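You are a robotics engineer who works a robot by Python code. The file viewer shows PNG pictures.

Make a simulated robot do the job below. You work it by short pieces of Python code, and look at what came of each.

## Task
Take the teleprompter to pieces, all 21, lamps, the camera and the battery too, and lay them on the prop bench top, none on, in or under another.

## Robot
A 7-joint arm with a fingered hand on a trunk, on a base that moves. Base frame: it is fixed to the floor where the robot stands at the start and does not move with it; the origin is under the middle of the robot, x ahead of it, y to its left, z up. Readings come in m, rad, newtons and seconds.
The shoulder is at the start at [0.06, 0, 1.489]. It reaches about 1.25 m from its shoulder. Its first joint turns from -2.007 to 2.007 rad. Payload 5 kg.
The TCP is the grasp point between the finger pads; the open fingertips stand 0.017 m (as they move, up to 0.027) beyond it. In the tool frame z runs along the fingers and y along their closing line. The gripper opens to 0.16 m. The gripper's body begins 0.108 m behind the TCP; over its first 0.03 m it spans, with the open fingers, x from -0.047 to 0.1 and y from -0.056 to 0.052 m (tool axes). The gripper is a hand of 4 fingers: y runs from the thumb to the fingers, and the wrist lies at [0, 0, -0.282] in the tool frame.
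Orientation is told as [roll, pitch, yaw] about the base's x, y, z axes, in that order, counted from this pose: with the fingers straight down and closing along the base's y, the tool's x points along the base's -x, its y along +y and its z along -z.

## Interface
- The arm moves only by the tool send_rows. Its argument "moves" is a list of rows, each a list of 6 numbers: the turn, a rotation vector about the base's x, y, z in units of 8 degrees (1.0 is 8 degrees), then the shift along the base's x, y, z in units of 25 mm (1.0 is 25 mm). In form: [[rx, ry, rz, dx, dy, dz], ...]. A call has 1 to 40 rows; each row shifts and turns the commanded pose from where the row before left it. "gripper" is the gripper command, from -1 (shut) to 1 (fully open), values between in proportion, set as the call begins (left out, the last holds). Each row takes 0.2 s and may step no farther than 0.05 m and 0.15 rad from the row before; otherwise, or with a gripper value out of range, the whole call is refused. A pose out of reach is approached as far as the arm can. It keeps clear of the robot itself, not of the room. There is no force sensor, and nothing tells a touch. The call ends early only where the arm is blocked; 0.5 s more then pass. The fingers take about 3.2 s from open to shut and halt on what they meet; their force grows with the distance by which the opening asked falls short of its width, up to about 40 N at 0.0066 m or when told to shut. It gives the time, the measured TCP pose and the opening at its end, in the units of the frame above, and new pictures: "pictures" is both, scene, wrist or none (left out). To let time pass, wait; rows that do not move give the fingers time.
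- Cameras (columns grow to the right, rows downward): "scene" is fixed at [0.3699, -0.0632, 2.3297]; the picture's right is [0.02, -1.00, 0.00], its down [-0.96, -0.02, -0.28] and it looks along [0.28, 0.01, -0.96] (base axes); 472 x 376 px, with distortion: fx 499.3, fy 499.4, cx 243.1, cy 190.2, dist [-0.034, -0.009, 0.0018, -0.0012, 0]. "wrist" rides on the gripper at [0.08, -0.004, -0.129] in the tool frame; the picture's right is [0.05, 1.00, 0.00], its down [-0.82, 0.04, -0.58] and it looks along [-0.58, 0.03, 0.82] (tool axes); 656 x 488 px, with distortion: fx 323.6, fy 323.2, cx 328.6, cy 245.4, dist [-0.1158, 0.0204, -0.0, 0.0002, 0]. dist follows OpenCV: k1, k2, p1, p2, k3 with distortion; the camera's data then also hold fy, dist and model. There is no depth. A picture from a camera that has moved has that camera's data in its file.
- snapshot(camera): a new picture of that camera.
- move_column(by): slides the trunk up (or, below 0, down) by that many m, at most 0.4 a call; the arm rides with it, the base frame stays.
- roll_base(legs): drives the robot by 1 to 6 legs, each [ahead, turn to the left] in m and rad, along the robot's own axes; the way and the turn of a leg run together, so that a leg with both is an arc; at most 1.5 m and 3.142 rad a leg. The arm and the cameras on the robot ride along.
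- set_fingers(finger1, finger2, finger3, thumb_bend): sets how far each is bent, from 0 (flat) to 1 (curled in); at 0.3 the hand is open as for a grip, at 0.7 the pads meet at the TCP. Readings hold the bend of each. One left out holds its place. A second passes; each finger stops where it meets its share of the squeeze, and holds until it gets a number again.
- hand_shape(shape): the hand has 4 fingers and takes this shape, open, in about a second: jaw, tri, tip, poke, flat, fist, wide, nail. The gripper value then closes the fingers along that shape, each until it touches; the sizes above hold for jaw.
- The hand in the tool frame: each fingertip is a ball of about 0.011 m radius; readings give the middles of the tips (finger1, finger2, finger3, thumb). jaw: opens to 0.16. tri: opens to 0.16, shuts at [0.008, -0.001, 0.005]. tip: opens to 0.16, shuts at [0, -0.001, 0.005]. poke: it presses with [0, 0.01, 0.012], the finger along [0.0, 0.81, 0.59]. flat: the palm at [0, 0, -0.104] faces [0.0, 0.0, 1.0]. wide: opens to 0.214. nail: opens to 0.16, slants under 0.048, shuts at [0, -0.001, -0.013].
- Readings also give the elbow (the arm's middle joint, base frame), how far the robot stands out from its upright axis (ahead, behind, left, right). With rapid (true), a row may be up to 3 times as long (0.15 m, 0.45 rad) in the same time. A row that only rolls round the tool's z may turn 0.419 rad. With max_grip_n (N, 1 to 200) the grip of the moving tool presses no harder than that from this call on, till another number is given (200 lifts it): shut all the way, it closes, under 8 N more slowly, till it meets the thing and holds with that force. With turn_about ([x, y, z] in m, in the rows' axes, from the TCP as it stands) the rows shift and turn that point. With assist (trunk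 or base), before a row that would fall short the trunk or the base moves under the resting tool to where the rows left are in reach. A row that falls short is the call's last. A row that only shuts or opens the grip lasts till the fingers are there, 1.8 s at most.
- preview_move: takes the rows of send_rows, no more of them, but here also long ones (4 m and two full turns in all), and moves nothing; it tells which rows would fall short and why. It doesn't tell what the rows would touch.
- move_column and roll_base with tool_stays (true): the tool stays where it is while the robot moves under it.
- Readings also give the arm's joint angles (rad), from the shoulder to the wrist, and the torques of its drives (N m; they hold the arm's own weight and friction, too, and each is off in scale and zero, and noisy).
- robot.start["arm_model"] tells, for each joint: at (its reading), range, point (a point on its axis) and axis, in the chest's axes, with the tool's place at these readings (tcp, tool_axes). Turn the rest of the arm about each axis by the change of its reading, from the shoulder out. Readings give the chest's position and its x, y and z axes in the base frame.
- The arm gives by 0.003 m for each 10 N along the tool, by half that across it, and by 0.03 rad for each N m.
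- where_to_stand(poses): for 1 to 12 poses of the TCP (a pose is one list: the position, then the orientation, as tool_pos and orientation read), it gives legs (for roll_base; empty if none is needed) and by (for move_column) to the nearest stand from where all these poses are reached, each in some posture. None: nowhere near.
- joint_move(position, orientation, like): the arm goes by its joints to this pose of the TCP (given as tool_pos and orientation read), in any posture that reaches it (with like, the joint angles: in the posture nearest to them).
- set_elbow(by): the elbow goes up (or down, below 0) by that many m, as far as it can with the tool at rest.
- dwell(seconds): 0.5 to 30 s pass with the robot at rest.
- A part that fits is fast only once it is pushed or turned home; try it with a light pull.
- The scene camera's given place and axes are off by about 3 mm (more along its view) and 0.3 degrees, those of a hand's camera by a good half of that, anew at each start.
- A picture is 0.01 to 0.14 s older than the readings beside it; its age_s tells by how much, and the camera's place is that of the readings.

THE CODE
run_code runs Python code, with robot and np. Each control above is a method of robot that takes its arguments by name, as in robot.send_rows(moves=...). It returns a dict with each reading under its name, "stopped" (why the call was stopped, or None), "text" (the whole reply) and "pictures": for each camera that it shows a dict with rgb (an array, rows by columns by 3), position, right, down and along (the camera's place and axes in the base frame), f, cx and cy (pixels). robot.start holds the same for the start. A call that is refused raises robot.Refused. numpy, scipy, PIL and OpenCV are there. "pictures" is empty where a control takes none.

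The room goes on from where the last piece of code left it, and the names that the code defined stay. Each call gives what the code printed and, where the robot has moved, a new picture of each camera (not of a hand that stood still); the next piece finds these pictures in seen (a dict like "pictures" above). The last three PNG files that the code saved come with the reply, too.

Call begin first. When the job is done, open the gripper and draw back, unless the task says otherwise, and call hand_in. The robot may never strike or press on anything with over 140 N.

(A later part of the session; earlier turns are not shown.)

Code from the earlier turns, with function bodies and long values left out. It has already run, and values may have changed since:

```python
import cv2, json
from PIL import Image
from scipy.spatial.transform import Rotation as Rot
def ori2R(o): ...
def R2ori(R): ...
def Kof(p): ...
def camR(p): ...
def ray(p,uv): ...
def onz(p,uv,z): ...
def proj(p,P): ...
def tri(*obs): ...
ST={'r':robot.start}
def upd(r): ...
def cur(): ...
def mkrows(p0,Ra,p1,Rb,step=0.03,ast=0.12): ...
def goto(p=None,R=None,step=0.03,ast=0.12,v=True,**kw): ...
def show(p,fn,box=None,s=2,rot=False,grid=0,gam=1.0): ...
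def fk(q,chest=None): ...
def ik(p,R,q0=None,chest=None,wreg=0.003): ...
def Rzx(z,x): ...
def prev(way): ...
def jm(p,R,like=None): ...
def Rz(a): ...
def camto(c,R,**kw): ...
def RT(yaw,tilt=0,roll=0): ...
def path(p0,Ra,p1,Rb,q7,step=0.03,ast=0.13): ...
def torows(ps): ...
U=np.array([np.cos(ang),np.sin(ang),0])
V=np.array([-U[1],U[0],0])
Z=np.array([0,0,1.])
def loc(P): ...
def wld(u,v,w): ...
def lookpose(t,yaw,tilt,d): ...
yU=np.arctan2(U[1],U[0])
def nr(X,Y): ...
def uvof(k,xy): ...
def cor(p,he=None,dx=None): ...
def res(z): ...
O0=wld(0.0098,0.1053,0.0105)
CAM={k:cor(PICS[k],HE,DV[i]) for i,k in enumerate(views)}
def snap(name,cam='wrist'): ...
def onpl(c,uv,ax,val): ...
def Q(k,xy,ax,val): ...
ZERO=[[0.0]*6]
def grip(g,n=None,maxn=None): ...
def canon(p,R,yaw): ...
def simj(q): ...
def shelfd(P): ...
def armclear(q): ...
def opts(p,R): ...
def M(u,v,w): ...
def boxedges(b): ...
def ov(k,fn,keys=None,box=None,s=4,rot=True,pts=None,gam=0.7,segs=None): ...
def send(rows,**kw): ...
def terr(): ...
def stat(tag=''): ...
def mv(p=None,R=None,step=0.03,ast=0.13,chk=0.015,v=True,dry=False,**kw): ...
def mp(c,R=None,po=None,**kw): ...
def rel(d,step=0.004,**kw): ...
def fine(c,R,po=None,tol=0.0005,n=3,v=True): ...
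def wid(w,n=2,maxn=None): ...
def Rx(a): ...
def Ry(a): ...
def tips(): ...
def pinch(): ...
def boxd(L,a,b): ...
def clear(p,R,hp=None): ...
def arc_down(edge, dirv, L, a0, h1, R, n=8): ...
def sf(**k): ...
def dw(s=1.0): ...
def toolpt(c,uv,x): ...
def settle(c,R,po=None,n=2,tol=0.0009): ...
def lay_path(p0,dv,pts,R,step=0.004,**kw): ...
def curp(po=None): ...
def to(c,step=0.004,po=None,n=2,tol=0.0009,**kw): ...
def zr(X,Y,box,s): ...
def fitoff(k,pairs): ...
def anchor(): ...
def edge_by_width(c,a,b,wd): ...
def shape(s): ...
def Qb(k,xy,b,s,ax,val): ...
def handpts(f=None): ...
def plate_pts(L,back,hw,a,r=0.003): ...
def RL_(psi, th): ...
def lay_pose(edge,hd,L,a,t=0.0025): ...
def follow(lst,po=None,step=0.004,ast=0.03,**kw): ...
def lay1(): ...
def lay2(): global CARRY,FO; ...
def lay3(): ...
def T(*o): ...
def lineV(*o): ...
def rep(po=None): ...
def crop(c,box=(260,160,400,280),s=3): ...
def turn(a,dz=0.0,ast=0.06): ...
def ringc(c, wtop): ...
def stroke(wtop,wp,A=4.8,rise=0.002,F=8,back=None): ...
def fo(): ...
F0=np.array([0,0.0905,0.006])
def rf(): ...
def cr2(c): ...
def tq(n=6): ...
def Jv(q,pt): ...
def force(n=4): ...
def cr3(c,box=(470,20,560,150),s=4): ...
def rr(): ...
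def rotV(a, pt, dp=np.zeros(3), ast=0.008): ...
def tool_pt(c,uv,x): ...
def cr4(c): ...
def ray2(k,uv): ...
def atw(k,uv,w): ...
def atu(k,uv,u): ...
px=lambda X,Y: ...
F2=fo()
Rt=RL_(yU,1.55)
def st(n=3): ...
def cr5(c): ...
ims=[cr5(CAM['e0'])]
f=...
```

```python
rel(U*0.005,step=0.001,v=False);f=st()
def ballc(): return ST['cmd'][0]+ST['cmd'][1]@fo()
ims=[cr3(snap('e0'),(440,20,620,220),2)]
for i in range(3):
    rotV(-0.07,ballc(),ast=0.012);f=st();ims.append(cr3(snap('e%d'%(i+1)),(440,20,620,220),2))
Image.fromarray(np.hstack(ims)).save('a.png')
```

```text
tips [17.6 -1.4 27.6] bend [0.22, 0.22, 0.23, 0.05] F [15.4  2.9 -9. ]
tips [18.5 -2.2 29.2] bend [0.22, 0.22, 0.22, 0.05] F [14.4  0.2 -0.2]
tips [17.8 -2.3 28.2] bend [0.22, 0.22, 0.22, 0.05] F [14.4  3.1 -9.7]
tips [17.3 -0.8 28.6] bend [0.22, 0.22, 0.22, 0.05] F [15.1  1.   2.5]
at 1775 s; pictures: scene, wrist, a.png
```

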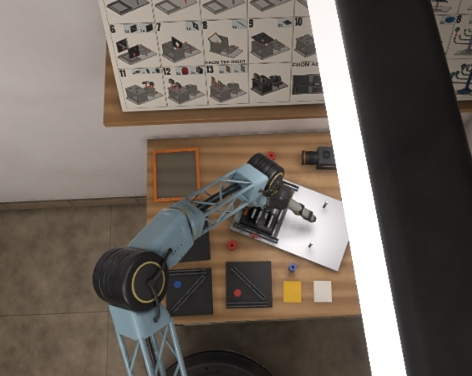

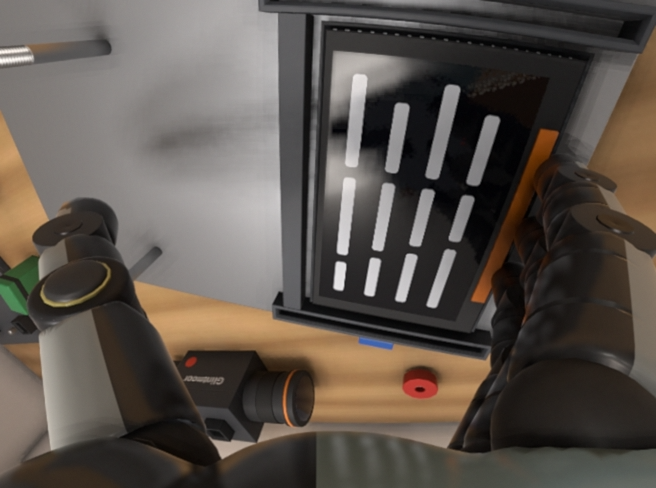

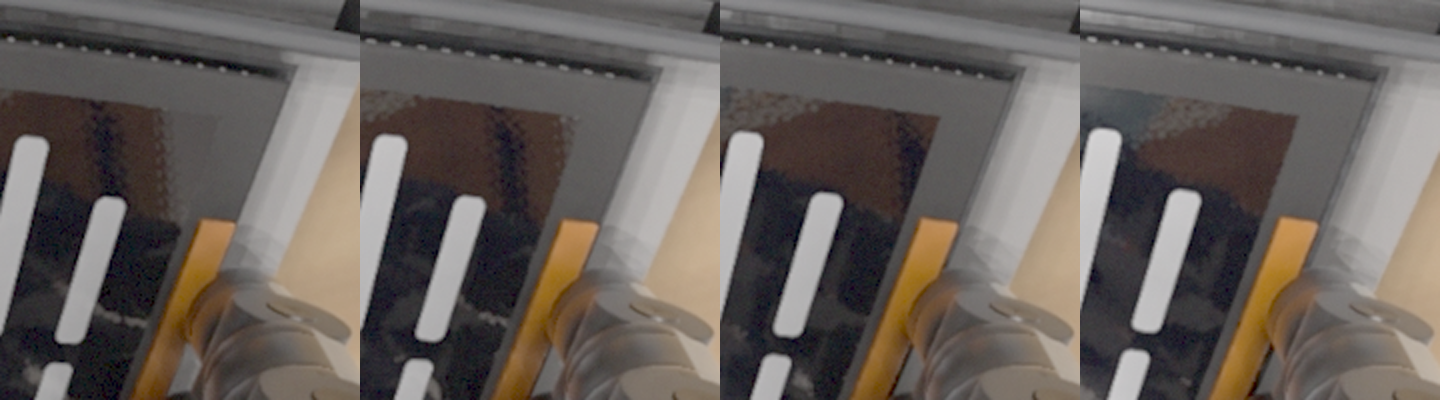

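```python
from scipy.optimize import least_squares
GU,GV=np.meshgrid(np.arange(15,135,0.5),np.arange(-85,85,0.5),indexing='ij')
def tabpts(x,u,v):
    # x: du,dv,dw (mm), tilt (-u edge up), roll about U, yaw ; pivot at u=127.5,w=25
    P=np.c_[np.ravel(u)-127.5,np.ravel(v),np.zeros(np.size(u))]
    Q=Rot.from_rotvec([x[4],0,0]).as_matrix()@Rot.from_rotvec([0,0,x[5]]).as_matrix()@Rot.from_rotvec([0,x[3],0]).as_matrix()
    L_=P@Q.T+[127.5+x[0],x[1],25+x[2]]
    return O0+(L_[:,:1]*U+L_[:,1:2]*V+L_[:,2:]*Z)/1000
def rect(c,x):
    uv=proj(c,tabpts(x,GU,GV)).astype(np.float32)
    return cv2.remap(c['rgb'],uv[:,0].reshape(GU.shape),uv[:,1].reshape(GU.shape),cv2.INTER_LINEAR)
def blobs(im):
    g=im.min(2).astype(np.float32);th=cv2.morphologyEx(g,cv2.MORPH_TOPHAT,np.ones((27,1),np.uint8))
    m=(th>0.45*np.percentile(th,98)).astype(np.uint8);m=cv2.morphologyEx(m,cv2.MORPH_OPEN,np.ones((5,5),np.uint8))
    n,lab,s_,ce=cv2.connectedComponentsWithStats(m)
    return np.array([[15+ce[i,1]*0.5,-85+ce[i,0]*0.5,s_[i,4]] for i in range(1,n) if s_[i,4]>250 and s_[i,3]<26])
B0=blobs(rect(CAM['t4'],np.zeros(6)));print(np.round(B0,1))
def tabpose(c,x0=None,v=True):
    x=np.zeros(6) if x0 is None else np.array(x0,float)
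    for it in range(3):
        b=blobs(rect(c,x));pr=[]
        for q in B0:
            d=np.hypot(*(b[:,:2]-q[:2]).T);j=d.argmin()
            if d[j]<9 and 0.7<b[j,2]/q[2]<1.4: pr.append(np.r_[q[:2],b[j,:2]])
        pr=np.array(pr);obs=proj(c,tabpts(x,pr[:,2],pr[:,3]))
        s_=least_squares(lambda y:(proj(c,tabpts(y,pr[:,0],pr[:,1]))-obs).ravel(),x,loss='soft_l1',f_scale=0.3,x_scale=[1,1,1,.01,.01,.01]);x=s_.x
    e=loc(tabpts(x,[23.5],[0]))[0]*1000
    if v:print('tablet n',len(pr),'rms %.2f'%np.sqrt(np.mean(s_.fun**2)),'d',np.round(x[:3],1),'tilt/roll/yaw deg',np.round(np.degrees(x[3:]),1),'edge',np.round(e,1))
    return x
for k in('tb1','tb2','k2','e0','e1','e2','e3'): print(k,end=' ');tabpose(CAM[k])
```

```text
[[  16.6   40.   742. ]
 [  50.3  -37.   845. ]
 [  50.3   -1.5  666. ]
 [  50.4   40.  1182. ]
 [  69.9   43.2  995. ]
 [  70.   -42.  1096. ]
 [  70.     2.1  873. ]
 [  89.5  -38.4  757. ]
 [  89.5   10.4  786. ]
 [  89.5   46.6  775. ]
 [ 109.2  -36.2  368. ]
 [ 109.2   16.9  839. ]
 [ 109.2   50.1  636. ]
 [ 129.2  -22.9  309. ]
 [ 129.3   12.   470. ]]
tb1 tablet n 11 rms 1.90 d [ 0.2  0.3 -0.5] tilt/roll/yaw deg [-0.1  0.4 -0.1] edge [23.7  0.5 24.3]
tb2 tablet n 11 rms 2.17 d [ 1.5  0.8 -1.8] tilt/roll/yaw deg [ 0.6  0.7 -0.1] edge [25.   0.9 24.4]
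k2 tablet n 10 rms 1.53 d [2.6 0.9 0.6] tilt/roll/yaw deg [-0.1  0.2  0. ] edge [26.1  0.9 25.3]
e0 tablet n 11 rms 3.12 d [1.3 0.6 0.2] tilt/roll/yaw deg [ 0.3  0.2 -0. ] edge [24.8  0.7 25.7]
e1 tablet n 10 rms 1.99 d [ 1.4  0.8 -0.6] tilt/roll/yaw deg [-0.   0.3 -0.1] edge [24.9  1.  24.4]
e2 tablet n 11 rms 2.48 d [ 2.2  1.1 -0. ] tilt/roll/yaw deg [ 0.4  0.9 -0.2] edge [25.7  1.5 25.7]
e3 tablet n 11 rms 1.84 d [1.6 0.5 0.1] tilt/roll/yaw deg [-0.3  0.5 -0.1] edge [25.1  0.7 24.7]
at 1775 s; pictures: none, as the robot has not moved
```

```python
B0=B0[1:13]
xs=np.zeros(6)
def obs(nm='e'):
    global xs
    f=force(2);print('tips',np.round(tips()[:3].mean(0),1),'bend',ST['r']['bend'][:3],'F',f,end=' | ');xs=tabpose(snap(nm),xs)
obs()
for i in range(4):
    rotV(-0.04,ballc(),dp=Z*0.0008+U*0.0008,ast=0.008);obs()
```

```text
tips [17.3 -0.8 28.6] bend [0.22, 0.22, 0.22] F [15.   1.1  2.8] | tablet n 11 rms 1.83 d [1.6 0.5 0. ] tilt/roll/yaw deg [-0.2  0.5 -0.1] edge [25.1  0.7 24.7]
tips [18.5 -0.9 28.5] bend [0.22, 0.21, 0.22] F [14.8  2.5 -9. ] | tablet n 11 rms 1.44 d [ 0.8  1.2 -1.5] tilt/roll/yaw deg [ 0.5  0.9 -0.1] edge [24.3  1.3 24.3]
tips [17.4 -2.5 27.8] bend [0.21, 0.21, 0.22] F [24.  -1.6  6.6] | tablet n 11 rms 1.47 d [ 1.9  0.1 -3.1] tilt/roll/yaw deg [ 1.3  1.5 -0.3] edge [25.4  0.5 24.4]
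tips [18.9 -2.4 29.3] bend [0.22, 0.22, 0.22] F [22.3 -2.7  4.3] | tablet n 11 rms 1.39 d [ 2.4  1.  -1.2] tilt/roll/yaw deg [ 1.1  1.4 -0.1] edge [25.9  1.1 25.9]
tips [19.  -1.3 30.2] bend [0.21, 0.21, 0.21] F [16.4  2.7 -9.4] | tablet n 10 rms 1.43 d [ 3.2  0.9 -1.4] tilt/roll/yaw deg [1.1 0.1 0.1] edge [26.7  0.8 25.6]
at 1785 s; pictures: scene, wrist
```

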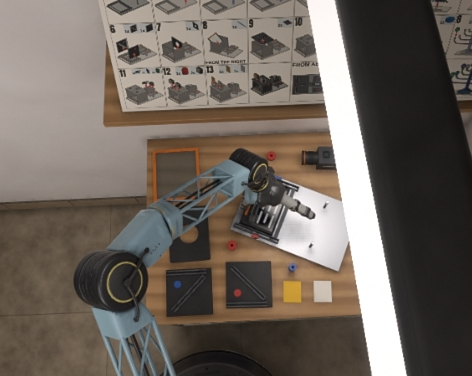

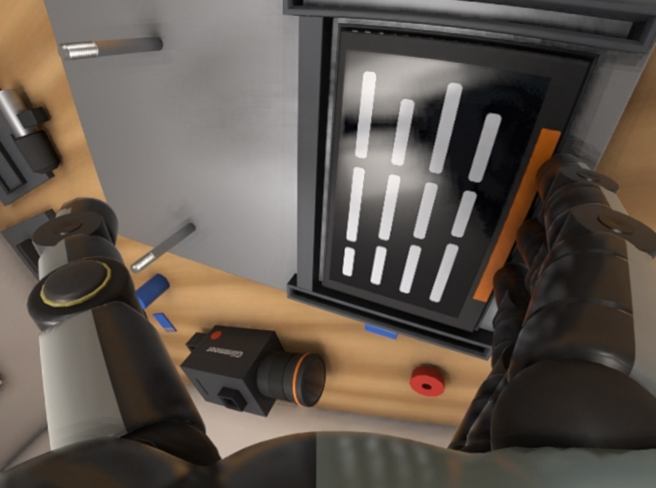

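```python
ims=[]
for i in range(4):
    rel(Z*0.0015,step=0.0005,v=False);obs();ims.append(cr3(CAM['e'],(440,20,620,350),2))
Image.fromarray(np.hstack(ims)).save('a.png')
```

```text
tips [18.6 -1.4 32. ] bend [0.21, 0.21, 0.21] F [ 17.    4.1 -11.7] | tablet n 10 rms 1.97 d [ 3.7  1.6 -1.5] tilt/roll/yaw deg [ 2.9  1.  -0.1] edge [27.3  1.6 28.8]
tips [20.1 -1.7 34. ] bend [0.21, 0.21, 0.22] F [15.   2.  -6.8] | tablet n 9 rms 1.87 d [ 4.1  0.9 -2.4] tilt/roll/yaw deg [ 3.6  1.9 -0.1] edge [27.8  0.9 29.2]
tips [19.3 -1.7 34.8] bend [0.21, 0.22, 0.22] F [14.1  2.9 -7.4] | tablet n 8 rms 0.40 d [ 4.4 -0.9 -1.9] tilt/roll/yaw deg [4.1 1.  0. ] edge [28.2 -1.1 30.6]
tips [19.  -1.1 37. ] bend [0.21, 0.22, 0.22] F [15.4  1.  -5.5] | tablet n 8 rms 1.35 d [ 3.7  1.  -0.5] tilt/roll/yaw deg [5.2 1.4 0.1] edge [27.6  0.6 34. ]
at 1792 s; pictures: scene, wrist, a.png
```

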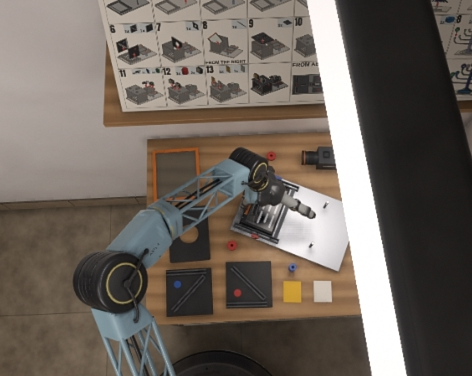

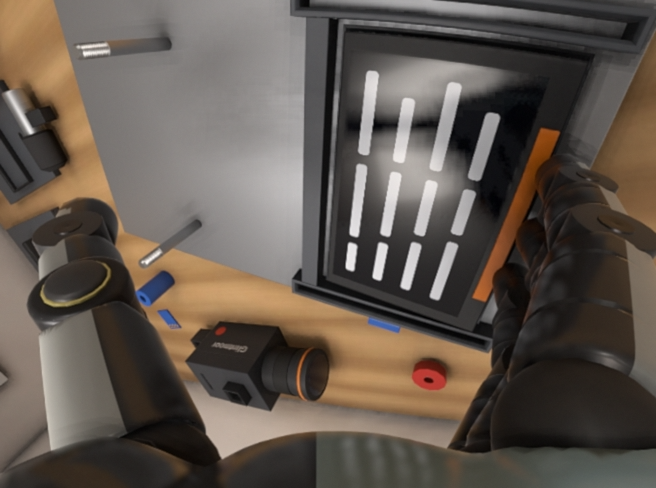

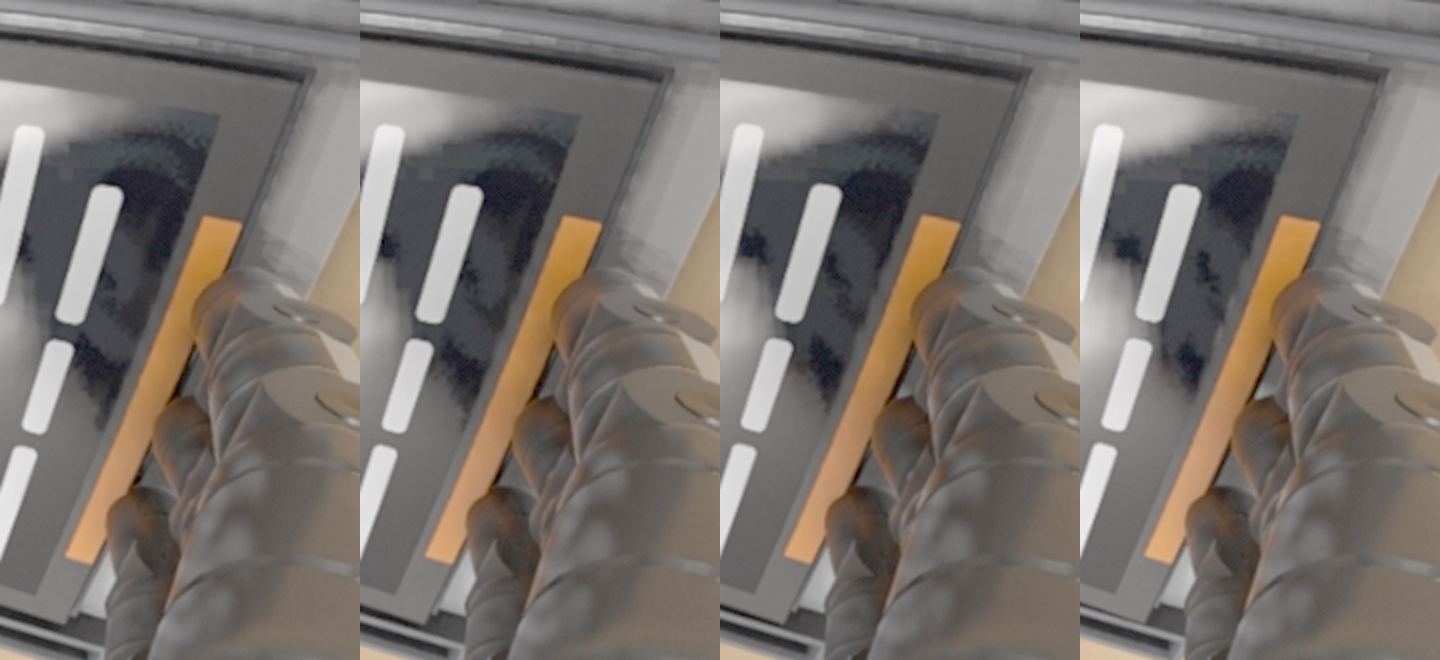

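```python
BC=0.30
def ynom(b): return np.interp(b,[0.17,0.2,0.3,0.4,0.5,0.6,0.7],[106.6,103.5,90.5,70.9,51.2,31.4,10.8])/1000
def obs(nm='e'):
    global xs
    f=fo();t=tips()[:3].mean(0);xs=tabpose(snap(nm),xs,False);e=loc(tabpts(xs,[23.5],[0]))[0]*1000
    a=xs[3];d=t[[0,2]]-e[[0,2]];x_=d@[np.cos(a),-np.sin(a)];n_=d@[np.sin(a),np.cos(a)]
    print('ball',np.round(t,1),'bend',ST['r']['bend'],'defl %.1f'%((f[1]-ynom(BC))*1000),'z %.1f'%(f[2]*1000),'tilt %.1f'%np.degrees(a),'ball rel top edge x %.1f n %.1f'%(x_,n_),'pivot',np.round(xs[:3],1),'T5 %.1f'%ST['r']['joint torques'][4])
    return f[1]-ynom(BC),a,x_,n_
send(ZERO,max_grip_n=14);obs()
def curl(db):
    global BC
    dy=ynom(BC)-ynom(BC+db);rel(ST['cmd'][1][:,1]*dy,step=0.0015,v=False)
    BC+=db;upd(robot.set_fingers(finger1=BC,finger2=BC,finger3=BC));dw(0.7)
curl(0.025);obs()
curl(0.025);obs()
```

```text
ball [20.3 -1.7 36.3] bend [0.2, 0.21, 0.21, 0.05] defl 11.9 z -0.6 tilt 5.0 ball rel top edge x -9.4 n 3.3 pivot [ 5.4 -0.5 -1.8] T5 -3.9
ball [22.1 -0.9 34. ] bend [0.21, 0.23, 0.23, 0.05] defl 15.4 z 1.3 tilt 0.0 ball rel top edge x -4.5 n 9.5 pivot [ 3.   1.3 -0.6] T5 -1.5
ball [20.4 -0.3 33.1] bend [0.23, 0.26, 0.26, 0.05] defl 17.6 z 2.3 tilt 0.4 ball rel top edge x -7.0 n 8.8 pivot [ 3.8 -0.2 -1.5] T5 -1.4
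at 1798 s; pictures: scene, wrist
```

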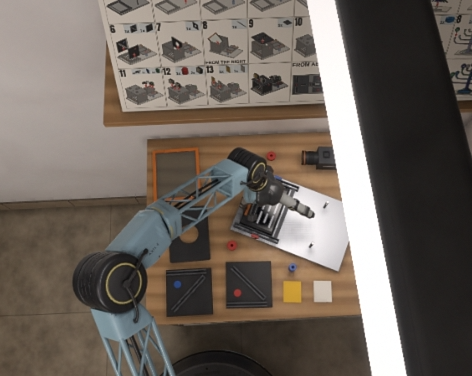

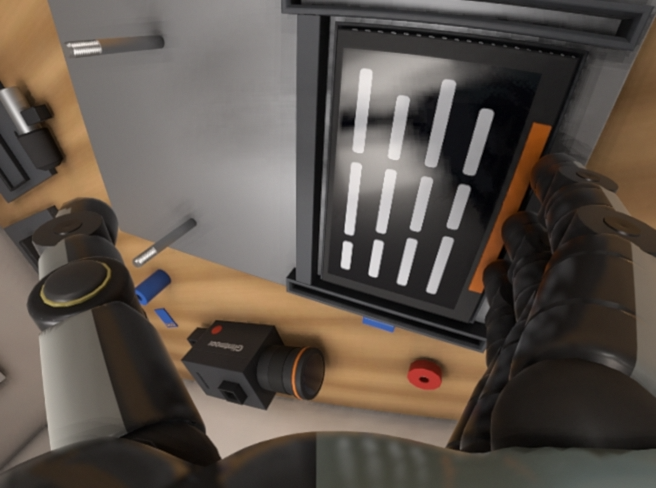

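```python
c=snap('e');s_=snap('s','scene')
from PIL import Image
Image.fromarray(c['rgb']).resize((1312,976),Image.LANCZOS).save('w.png')
Image.fromarray(s_['rgb']).resize((1416,1128),Image.LANCZOS).save('s.png')
stat();print(tips());print(ST['r']['bend'],ST['r']['text'][:1500])
```

```text
pinch [ 0.7513 -0.1674  0.8551] loc [116.4   0.5  74.6] err [-1.5  0.3  0.4] [0.003 0.024 0.009] w 0.1985 q [-0.31  1.02 -0.97  1.59  0.52  0.94 -1.78] t 1798.1
[[ 18.5 -30.5  32.6]
 [ 21.8  -0.5  33.3]
 [ 20.9  30.1  33.3]
 [213.6   1.4 116.9]]
[0.23, 0.26, 0.26, 0.05] clock: 1798.1
tool_pos: [0.7529, -0.1626, 0.851]
orientation: [-0.367, -0.003, -0.352]
gripper_width: 0.1985
shape: fingers
bend: [0.23, 0.26, 0.26, 0.05]
fingertips: [[0.03, 0.1005, 0.0019], [0.0, 0.0969, 0.0026], [-0.0306, 0.0975, 0.0025], [-0.0004, -0.1121, -0.0066]]
joint angles: [-0.312, 1.018, -0.974, 1.593, 0.524, 0.937, -1.777]
joint torques: [8.44, -35.79, -21.87, -9.04, -1.42, -0.04, -0.47]
elbow: [0.4712, 0.2011, 1.3189]
trunk travel left (down, up): [-0.43, 0.56]
robot x, y, heading: [0.0051, 0.0295, 0.148]
stands out: [0.83, 0.31, 0.35, 0.412]
chest position: [0.0025, 0.0287, 1.0775]
chest axes: [[0.9888, 0.1494, 0.0001], [-0.1494, 0.9888, -0.0004], [-0.0001, 0.0004, 1.0]]
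at 1798 s; pictures: w.png, s.png
```

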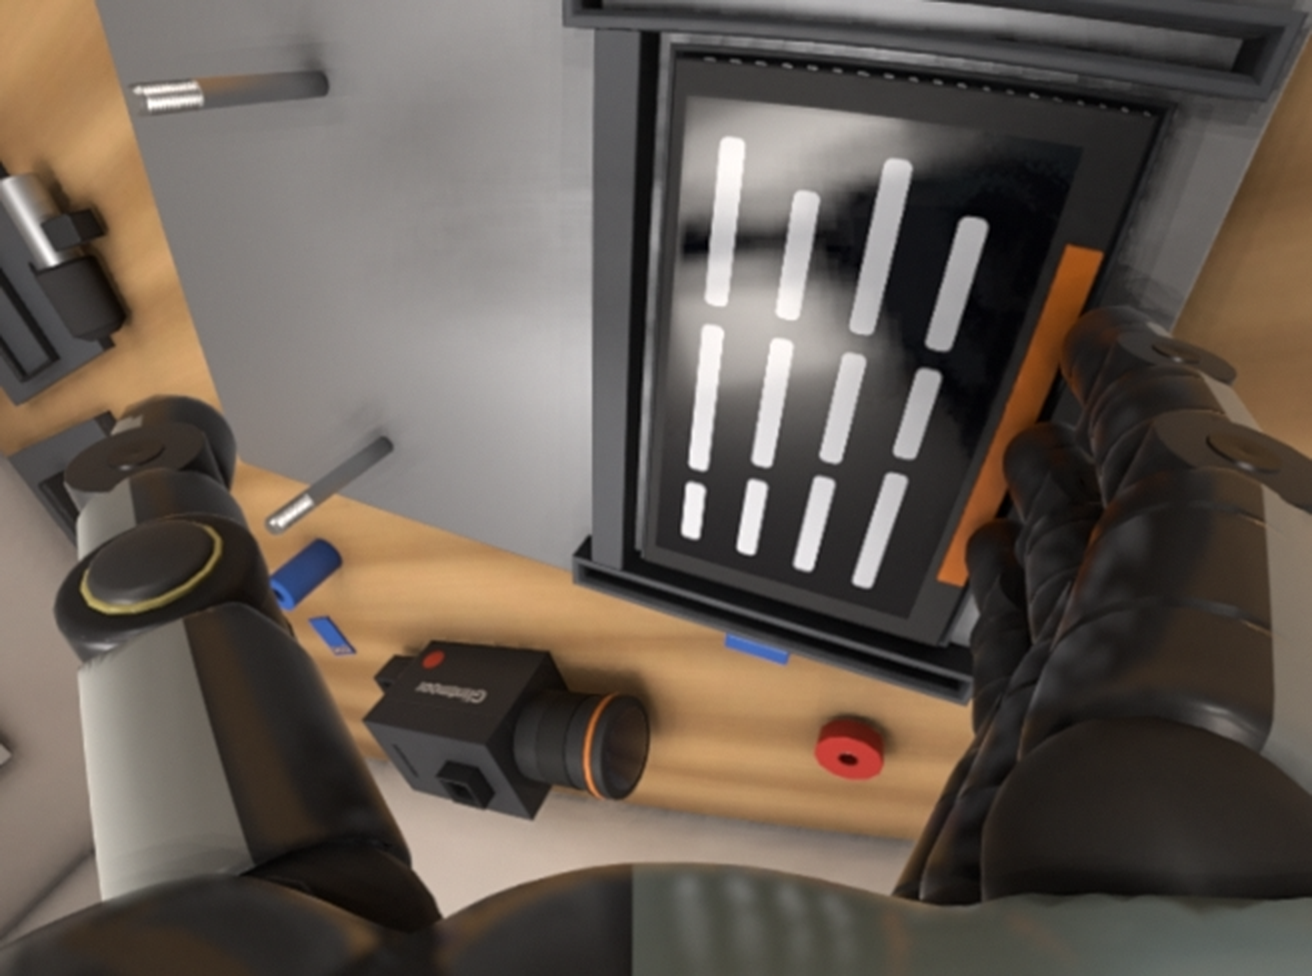

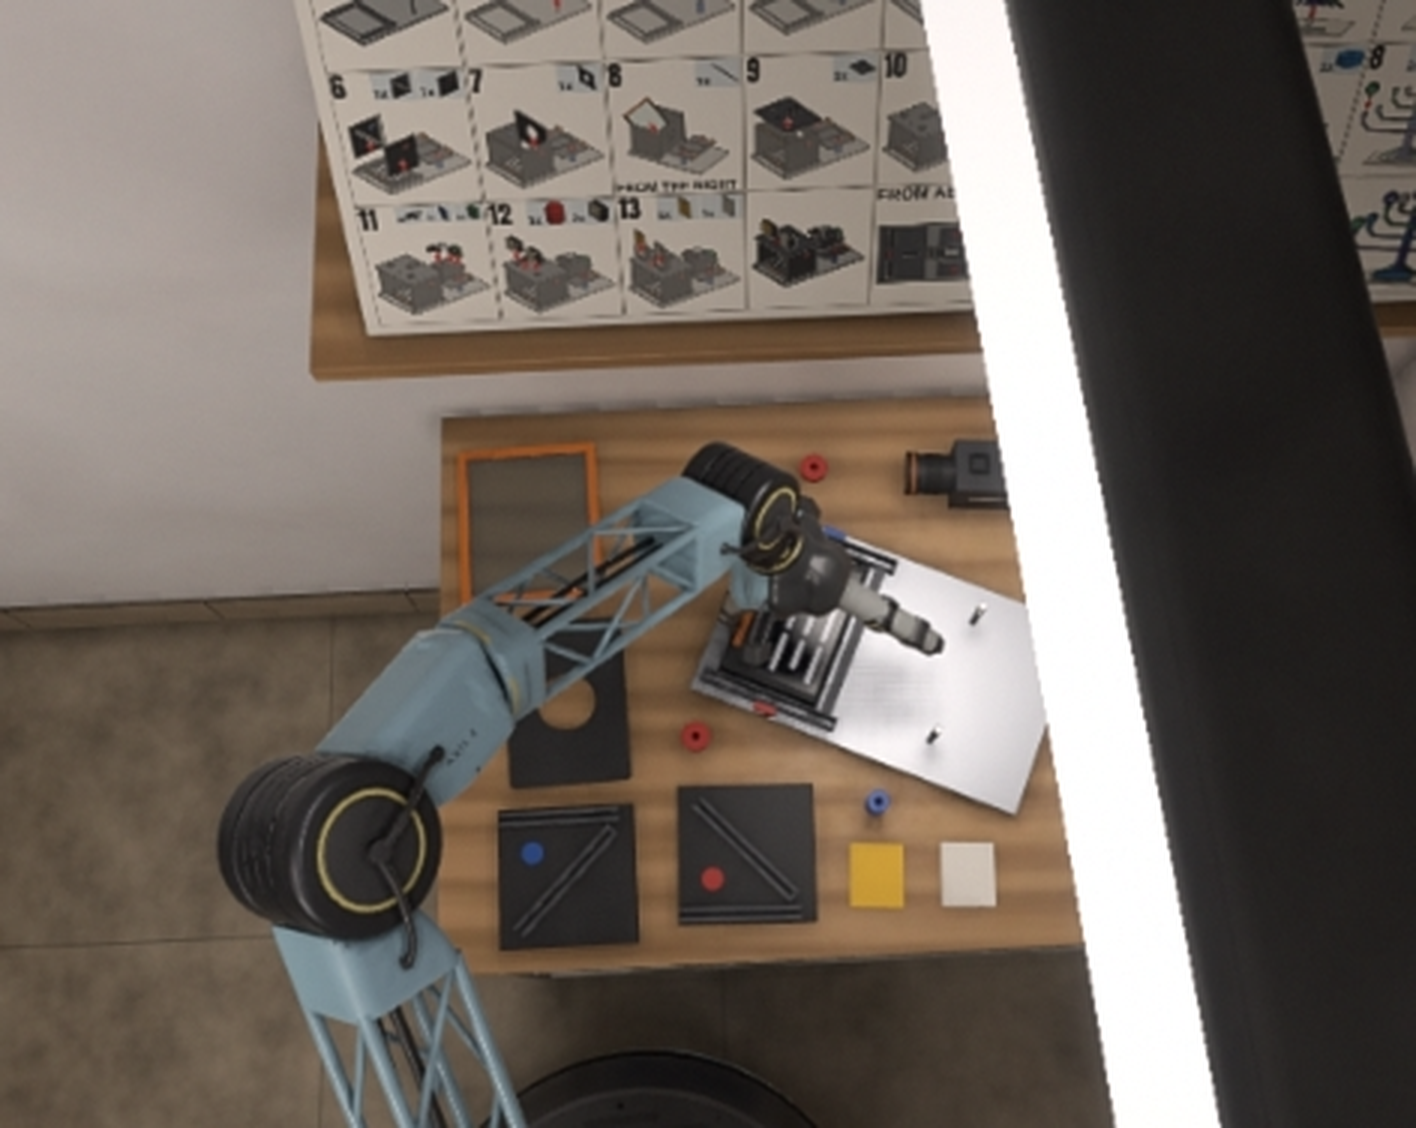

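```python
print(BC,xs)
rel(-U*0.022+Z*0.004,step=0.004);rel(Z*0.012,step=0.006);rf()
BC=0.3;sf(finger1=0.3,finger2=0.3,finger3=0.3,thumb_bend=0.03);dw(1.0);anchor()
mp(M(10,0,45),RL_(yU,1.55),po=F0,chk=None,step=0.01,ast=0.06);dw(0.5);rf()
xs=tabpose(snap('e'),xs)
```

```text
0.35000000000000003 [ 3.8449 -0.2144 -1.5156  0.0067  0.0045  0.001 ]
 pinch [ 0.7548 -0.1552  0.8578] loc [103.7  -0.6  77.3] err [ 1.5 -0.4 -0.9] [-0.003 -0.003  0.005] w 0.1984 q [-0.35  1.04 -0.99  1.57  0.52  0.98 -1.74] t 1799.7
 pinch [ 0.754  -0.1533  0.87  ] loc [102.2  -2.   89.5] err [-0.  -1.8 -0.7] [-0.003 -0.003  0.005] w 0.1984 q [-0.35  1.02 -1.    1.57  0.5   0.99 -1.73] t 1800.7
tips [[-1.1, 45.2], [15.8, 45.5], [8.1, 45.3]] bend [0.23, 0.33, 0.3, 0.05] lag [-0.  -1.8 -0.7] [  3.5 -39.5 -24.  -12.5  -0.6   0.1  -0.4]
sf {'finger1': 0.3, 'finger2': 0.3, 'finger3': 0.3, 'thumb_bend': 0.03} w 0.1902 [0.3, 0.3, 0.3, 0.05] [[0.0296, 0.0913, 0.0057], [0.0002, 0.0904, 0.0071], [-0.0306, 0.0899, 0.0055], [0.0006, -0.1116, -0.0068]]
 pinch [ 0.7524 -0.1614  0.8332] loc [110.4  -0.7  52.7] err [ 0.4 -0.4 -0.9] [ 0.001 -0.004  0.009] w 0.1898 q [-0.11  0.9  -0.78  1.63  0.72  0.93 -2.  ] t 1804.5
tips [[10.8, 42.7], [11.3, 43.9], [10.6, 44.3]] bend [0.3, 0.3, 0.3, 0.04] lag [ 0.3 -0.4 -0.9] [  3.3 -39.7 -19.6 -15.9   0.1   0.1  -0.3]
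tablet n 11 rms 1.94 d [ 3.3 -0.7 -1. ] tilt/roll/yaw deg [-0.2  0.3 -0. ] edge [26.8 -0.7 23.7]
at 1805 s; pictures: scene, wrist
```

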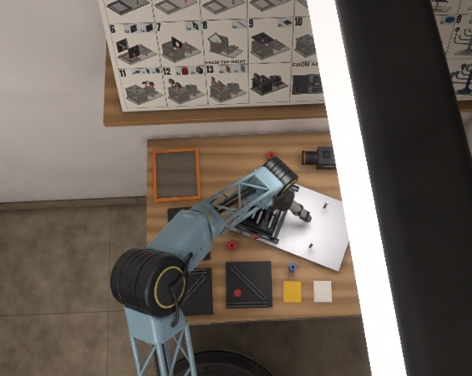

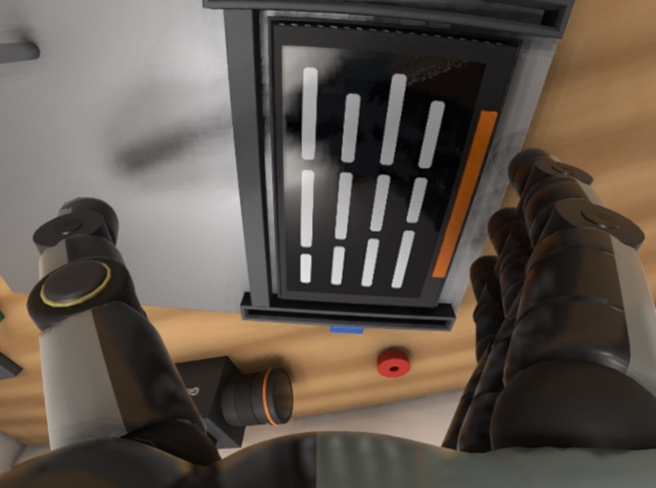

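```python
print([ (j['range']) for j in robot.start['arm_model']['joints']] if 'joints' in robot.start['arm_model'] else robot.start['arm_model'])
ps=[ST['cmd']]
for th,w in [(1.3,33),(1.0,40),(0.8,45),(0.6,50),(0.4,60),(0.2,70),(0.0,80)]:
    R=RL_(yU,th);ps.append((M(22,0,w)-R@F0,R));print(th,{k:round(float(v),3) for k,v in clear(*ps[-1]).items()})
print(robot.preview_move(moves=torows(ps))['text'])
```

```text
{'at': [1.20777, 0.74316, 0.16336, 1.65859, -0.16005, 0.75171, -2.54033], 'range': [[-1.95477, 1.95477], [-0.31416, 2.70526], [-2.56563, 2.56563], [0.03491, 2.56563], [-2.86234, 2.86234], [-2.00713, 2.00713], [-3.00197, 3.00197]], 'point': [[0.0599, 0.0003, -0.0999], [0.0599, 0.0003, 0.0001], [0.0959, -0.0944, 0.1104], [0.1976, -0.3422, 0.3389], [0.2666, -0.4549, 0.2605], [0.388, -0.6316, 0.0319], [0.3881, -0.6316, -0.0381]], 'axis': [[0.0, -0.0002, -1.0], [0.9348, 0.3551, 0.0], [0.2402, -0.6324, 0.7365], [0.8799, 0.4623, 0.11], [0.3874, -0.5637, -0.7295], [0.8247, 0.5655, 0.001], [0.0016, -0.0006, -1.0]], 'slides': [False, False, False, False, False, False, False], 'tcp': [0.3885, -0.6317, -0.2498], 'tool_axes': [[-1.0, 0.0002, -0.0016], [0.0002, 1.0, -0.0006], [0.0016, -0.0006, -1.0]]}
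1.3 {'tp': -0.005, 'placed': 0.096, 'shelf': 0.211, 'wall': 0.173, 'rwall': 0.494, 'bench': 0.022}
1.0 {'tp': 0.002, 'placed': 0.096, 'shelf': 0.214, 'wall': 0.136, 'rwall': 0.511, 'bench': 0.029}
0.8 {'tp': 0.007, 'placed': 0.094, 'shelf': 0.231, 'wall': 0.113, 'rwall': 0.536, 'bench': 0.034}
0.6 {'tp': 0.012, 'placed': 0.092, 'shelf': 0.258, 'wall': 0.092, 'rwall': 0.566, 'bench': 0.039}
0.4 {'tp': 0.022, 'placed': 0.091, 'shelf': 0.29, 'wall': 0.074, 'rwall': 0.601, 'bench': 0.049}
0.2 {'tp': 0.032, 'placed': 0.088, 'shelf': 0.31, 'wall': 0.06, 'rwall': 0.637, 'bench': 0.059}
0.0 {'tp': 0.041, 'placed': 0.086, 'shelf': 0.31, 'wall': 0.051, 'rwall': 0.675, 'bench': 0.067}
every row is in reach
fingertips at the last pose, as now bent (base frame): [[0.756, -0.071, 0.86], [0.784, -0.081, 0.861], [0.812, -0.091, 0.86], [0.79, -0.069, 1.062]]
at 1805 s; pictures: scene, wrist
```

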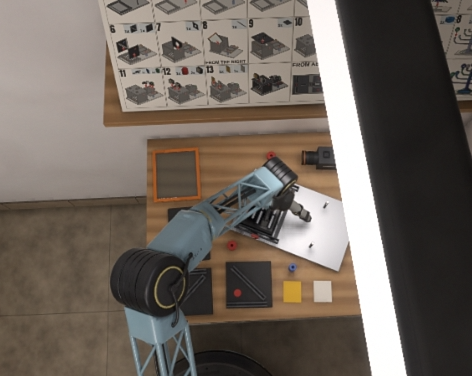

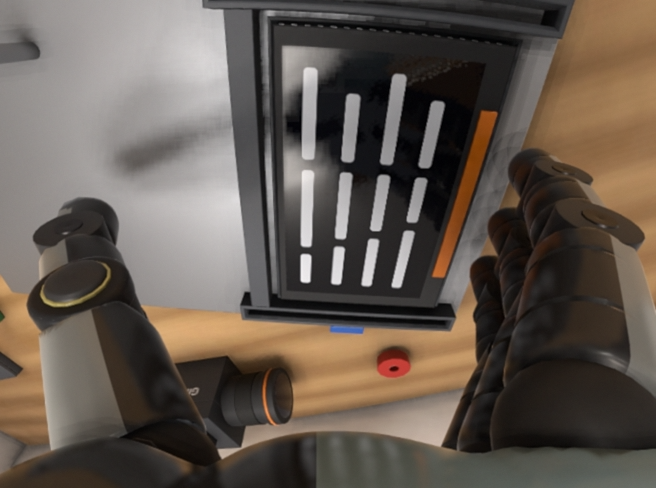

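```python
R15=RL_(yU,1.55)
mp(M(8.5,0,30),R15,po=F0,chk=None,step=0.006,v=False);dw(0.5);rf()
T0=tq(5)[0]
mp(M(8.5,0,20),R15,po=F0,chk=None,step=0.002,v=False);rr()
for i in range(4):
    rel(U*0.005,step=0.002,v=False);rr()
```

```text
tips [[11.0, 28.0], [11.5, 29.1], [10.8, 29.5]] bend [0.3, 0.3, 0.3, 0.04] lag [ 1.9  1.5 -0.4] [  3.4 -40.4 -19.3 -14.3  -0.1   0.4  -0.6]
tips [ 8.8 22.6] bend [0.29, 0.3, 0.3] lag [0.9 0.1 2.1] F on tablet [ 0.9 -2.9 -5.1]
tips [11.9 23.4] bend [0.29, 0.29, 0.29] lag [-0.1  1.2  1.7] F on tablet [ 1.9  0.  -4.6]
tips [14.5 24.4] bend [0.28, 0.28, 0.28] lag [-1.8  0.8  2.9] F on tablet [ 7.6  1.2 -8.3]
tips [15.1 25.3] bend [0.24, 0.25, 0.24] lag [-1.1  0.7  1.1] F on tablet [ 8.6  1.5 -6.2]
tips [13.8 25. ] bend [0.23, 0.24, 0.24] lag [-6.3  1.2  0.9] F on tablet [ 8.6  1.4 -8.7]
at 1825 s; pictures: scene, wrist
```

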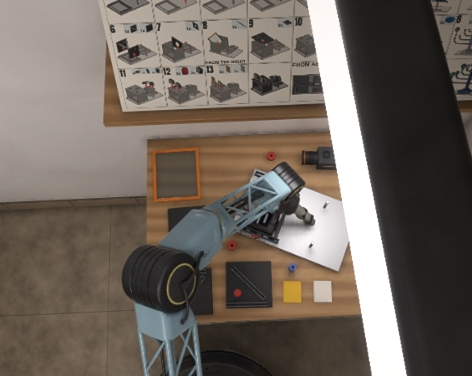

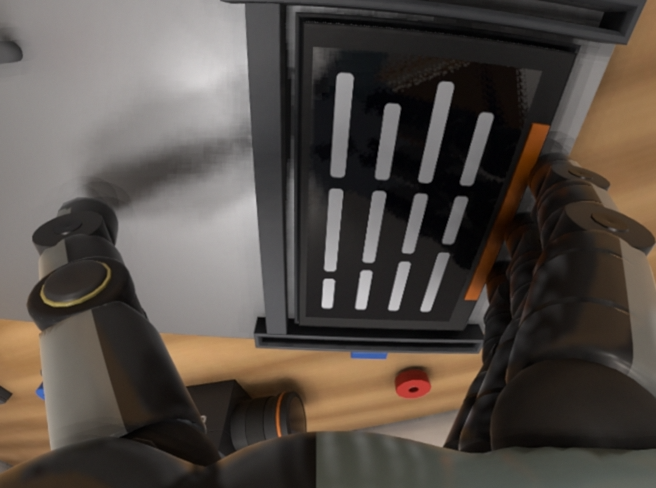

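```python
rel(U*0.003,step=0.0015,v=False);rr()
for i in range(3):
    rel(Z*0.0015,step=0.0015,v=False);rr()
obs()
```

```text
tips [18.4 27.9] bend [0.23, 0.24, 0.23] lag [-4.7  0.9  2.8] F on tablet [11.2 -0.1 -0.6]
tips [18.6 28.3] bend [0.23, 0.24, 0.23] lag [-4.4  2.2  2.3] F on tablet [11.8  2.3 -6.8]
tips [19.  28.2] bend [0.23, 0.24, 0.23] lag [-4.1  1.9  1.1] F on tablet [11.   0.7 -6.3]
tips [18.9 28.3] bend [0.23, 0.24, 0.23] lag [-4.2  2.  -0.1] F on tablet [ 9.7  0.2 -0.5]
ball [18.8  1.3 28. ] bend [0.23, 0.24, 0.24, 0.05] defl 8.3 z 3.1 tilt 0.2 ball rel top edge x -8.7 n 2.5 pivot [ 4.1 -0.1  0.1] T5 -2.4
at 1835 s; pictures: scene, wrist
```

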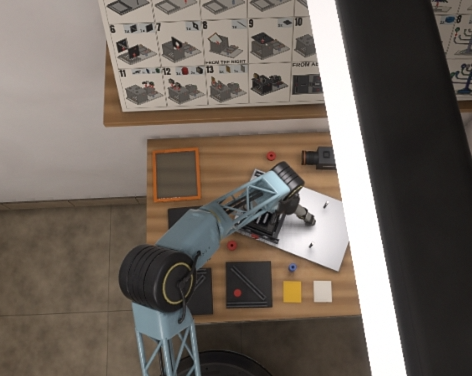

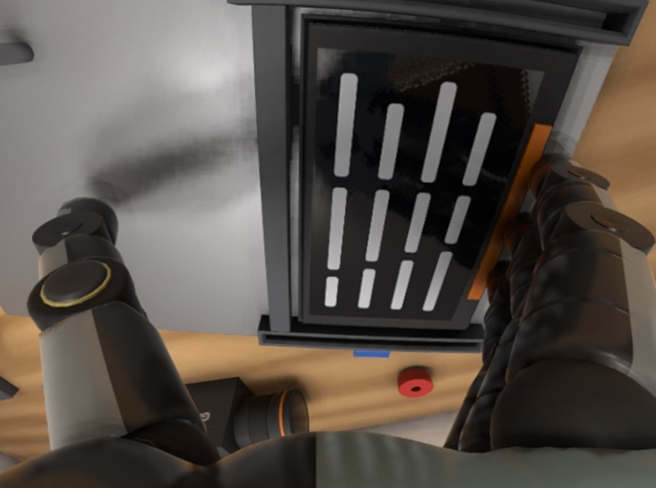

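```python
def thn():
    z=cur()[1][:,2];return np.arctan2(-z[2],z@U)
rel(U*0.005,step=0.0025,v=False);obs()
for i in range(3):
    rotV(-0.07,ballc(),ast=0.02);print('th %.2f'%thn(),end=' ');obs()
for i in range(4):
    rotV(-0.04,ballc(),dp=Z*0.0008+U*0.0008,ast=0.02);print('th %.2f'%thn(),end=' ');obs()
```

```text
ball [19.2  0.6 29.7] bend [0.23, 0.23, 0.23, 0.05] defl 9.4 z 1.6 tilt 0.1 ball rel top edge x -7.6 n 4.1 pivot [3.2 0.6 0.3] T5 -3.8
th 1.50 ball [20.6  0.3 30.4] bend [0.22, 0.23, 0.22, 0.05] defl 9.6 z 1.5 tilt 0.2 ball rel top edge x -5.8 n 5.5 pivot [ 2.9  0.8 -0.4] T5 -3.2
th 1.44 ball [25.9  0.2 35. ] bend [0.23, 0.24, 0.23, 0.05] defl 8.6 z 2.3 tilt 0.6 ball rel top edge x -1.3 n 9.7 pivot [ 3.6  0.7 -0.7] T5 -1.9
th 1.38 ball [30.1  0.4 34.5] bend [0.25, 0.27, 0.25, 0.05] defl 5.2 z 4.6 tilt -0.1 ball rel top edge x 3.7 n 10.8 pivot [ 3.   0.6 -1.1] T5 -1.7
th 1.34 ball [30.3  0.1 34.9] bend [0.26, 0.27, 0.25, 0.05] defl 4.7 z 4.5 tilt 0.3 ball rel top edge x 5.1 n 11.1 pivot [ 1.6  0.4 -1.8] T5 -1.8
th 1.29 ball [32.1  1.3 35.8] bend [0.26, 0.28, 0.25, 0.05] defl 4.7 z 4.5 tilt 0.6 ball rel top edge x 5.8 n 11.9 pivot [ 2.7 -0.1 -2.1] T5 -1.8
th 1.25 ball [31.8 -0.2 37.4] bend [0.26, 0.28, 0.26, 0.05] defl 4.3 z 4.5 tilt 0.4 ball rel top edge x 4.2 n 13.6 pivot [ 4.   0.2 -2. ] T5 -2.0
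th 1.21 ball [31.4  1.1 36.6] bend [0.26, 0.27, 0.26, 0.05] defl 4.8 z 4.2 tilt 0.2 ball rel top edge x 3.9 n 13.0 pivot [ 4.   0.8 -1.7] T5 -2.1
at 1843 s; pictures: scene, wrist
```

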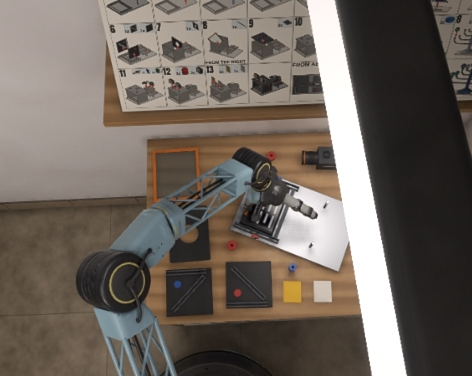

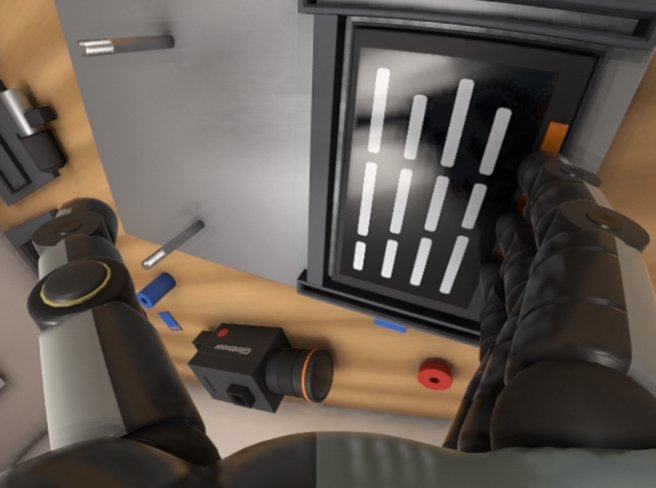

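```python
rel(Z*0.015,step=0.005,v=False);anchor()
mp(M(75,0,50),R15,po=F0,chk=None,step=0.01,ast=0.06,v=False);dw(0.5);rf()
x0=tabpose(snap('e0'),xs)
mp(M(75,0,38),R15,po=F0,chk=None,step=0.004,v=False);T0=tq(3)[0]
mp(M(75,0,31),R15,po=F0,chk=None,step=0.002,v=False);rr()
rel(-U*0.014,step=0.002,v=False);rr()
x1=tabpose(snap('e1'),x0)
rel(Z*0.008,step=0.002,v=False);mp(M(75,0,50),R15,po=F0,chk=None,step=0.004,v=False);dw(0.5);rf()
xs=tabpose(snap('e2'),x1)
Image.fromarray(np.hstack([CAM['e0']['rgb'][:400,150:560],CAM['e2']['rgb'][:400,150:560]])).resize((1640,800),Image.LANCZOS).save('w.png')
```

```text
tips [[74.9, 47.2], [74.5, 47.2], [71.6, 47.7]] bend [0.31, 0.31, 0.3, 0.05] lag [-2.3 -2.5 -1.9] [  3.  -38.1 -19.4 -15.2  -0.    0.2  -0.1]
tablet n 3 rms 0.31 d [  0.9   8.1 -28.6] tilt/roll/yaw deg [ 0.3 40.6 -3.7] edge [24.7 12.9  1.1]
tips [75.3 34.4] bend [0.3, 0.3, 0.3] lag [ 0.5 -0.6  2.5] F on tablet [-1.9  1.5 -8.4]
tips [63.3 34.4] bend [0.31, 0.31, 0.31] lag [ 0.8 -0.3  3.4] F on tablet [-3.6  0.4 -7.4]
tablet n 1 rms 0.00 d [  1.7   7.5 -28.9] tilt/roll/yaw deg [ 0.3 40.6 -2.2] edge [25.3 10.2 -0.9]
tips [[74.1, 47.5], [73.7, 48.2], [74.5, 48.4]] bend [0.3, 0.31, 0.31, 0.04] lag [-1.9  0.4 -0.4] [  3.1 -38.4 -20.8 -14.3   0.1   0.2  -0.5]
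tablet n 2 rms 0.00 d [  2.4   7.1 -28.1] tilt/roll/yaw deg [ 0.8 40.8 -1.7] edge [25.9  8.5  0. ]
at 1859 s; pictures: scene, wrist, w.png
```

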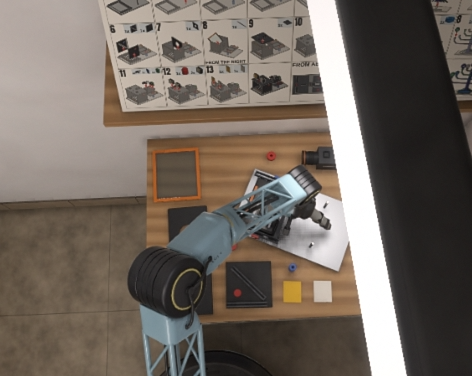

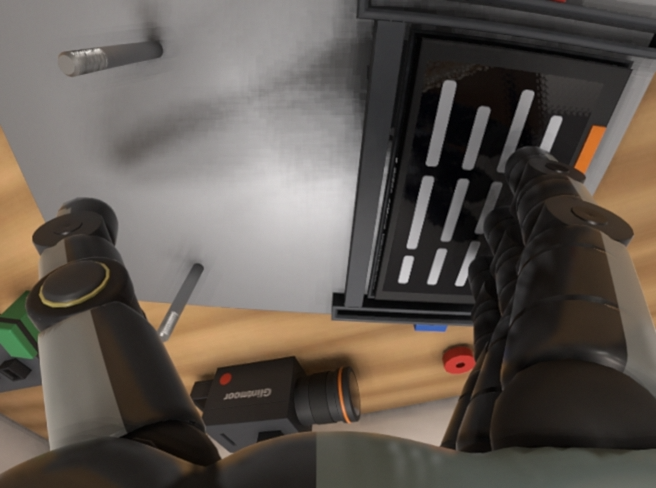

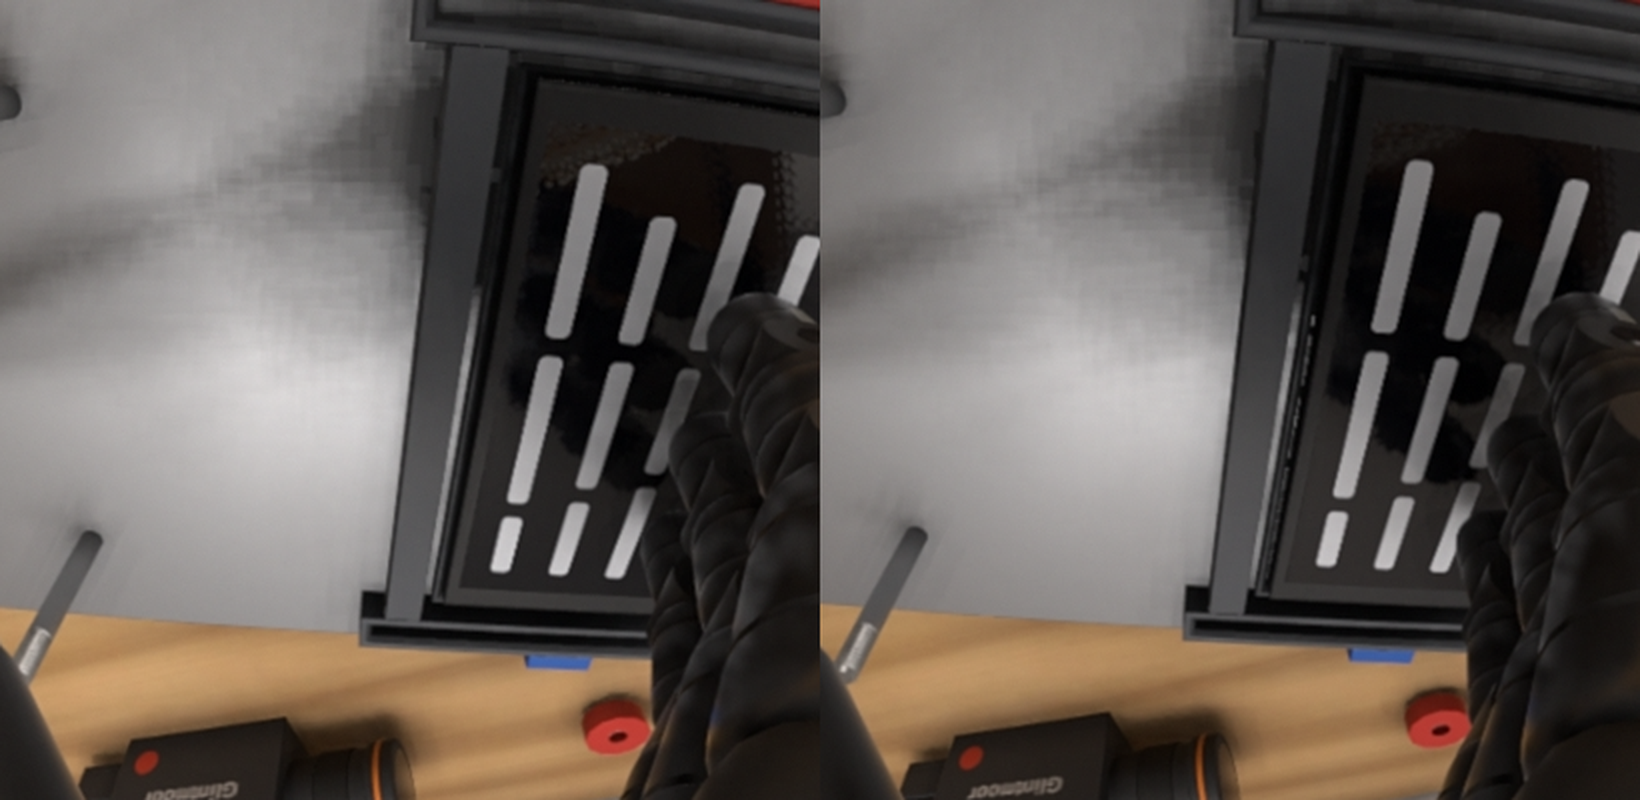

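```python
xs=np.array([3.3,0,-1,0,0,0.])
mp(M(50,0,50),R15,po=F0,chk=None,step=0.01,v=False);dw(0.5)
x0=tabpose(snap('e0'),xs)
mp(M(50,0,38),R15,po=F0,chk=None,step=0.004,v=False);T0=tq(3)[0]
mp(M(50,0,28),R15,po=F0,chk=None,step=0.002,v=False);rr()
mp(M(50,0,23),R15,po=F0,chk=None,step=0.002,v=False);rr()
tabpose(snap('e1'),xs)
for i in range(3):
    rel(-U*0.007,step=0.002,v=False);rr();tabpose(snap('e1'),xs)
```

```text
tablet n 9 rms 2.01 d [ 3.2 -0.  -0.2] tilt/roll/yaw deg [ 0.4  0.3 -0.1] edge [26.7  0.1 25.5]
tips [48.8 34.1] bend [0.29, 0.31, 0.3] lag [-1.1  0.5  4.6] F on tablet [-1.7 -0.8 -9.9]
tips [49.5 32.3] bend [0.28, 0.3, 0.3] lag [0.7 0.8 6.2] F on tablet [ -6.2   0.9 -17.4]
tablet n 7 rms 2.33 d [1.6 1.3 0.7] tilt/roll/yaw deg [ 0.3  0.3 -0. ] edge [25.1  1.3 26.3]
tips [48.4 34.1] bend [0.3, 0.31, 0.31] lag [4. 1. 8.] F on tablet [-11.8   0.4 -15. ]
tablet n 7 rms 2.27 d [1.3 0.5 0.1] tilt/roll/yaw deg [-0.3  0.5 -0.1] edge [24.8  0.8 24.7]
tips [43.5 35. ] bend [0.32, 0.32, 0.32] lag [ 4.  -0.9 10. ] F on tablet [ -8.8  -1.8 -14.3]
tablet n 7 rms 2.37 d [ 2.2  0.5 -0.2] tilt/roll/yaw deg [-0.1  0.4 -0. ] edge [25.7  0.6 24.5]
tips [42.3 33.2] bend [0.33, 0.33, 0.33] lag [6.7 0.5 9.3] F on tablet [-17.8   2.3 -23.6]
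tablet n 8 rms 2.19 d [ 0.5  0.2 -2.7] tilt/roll/yaw deg [ 0.2  2.1 -0.9] edge [24.   1.8 22.8]
at 1879 s; pictures: scene, wrist
```

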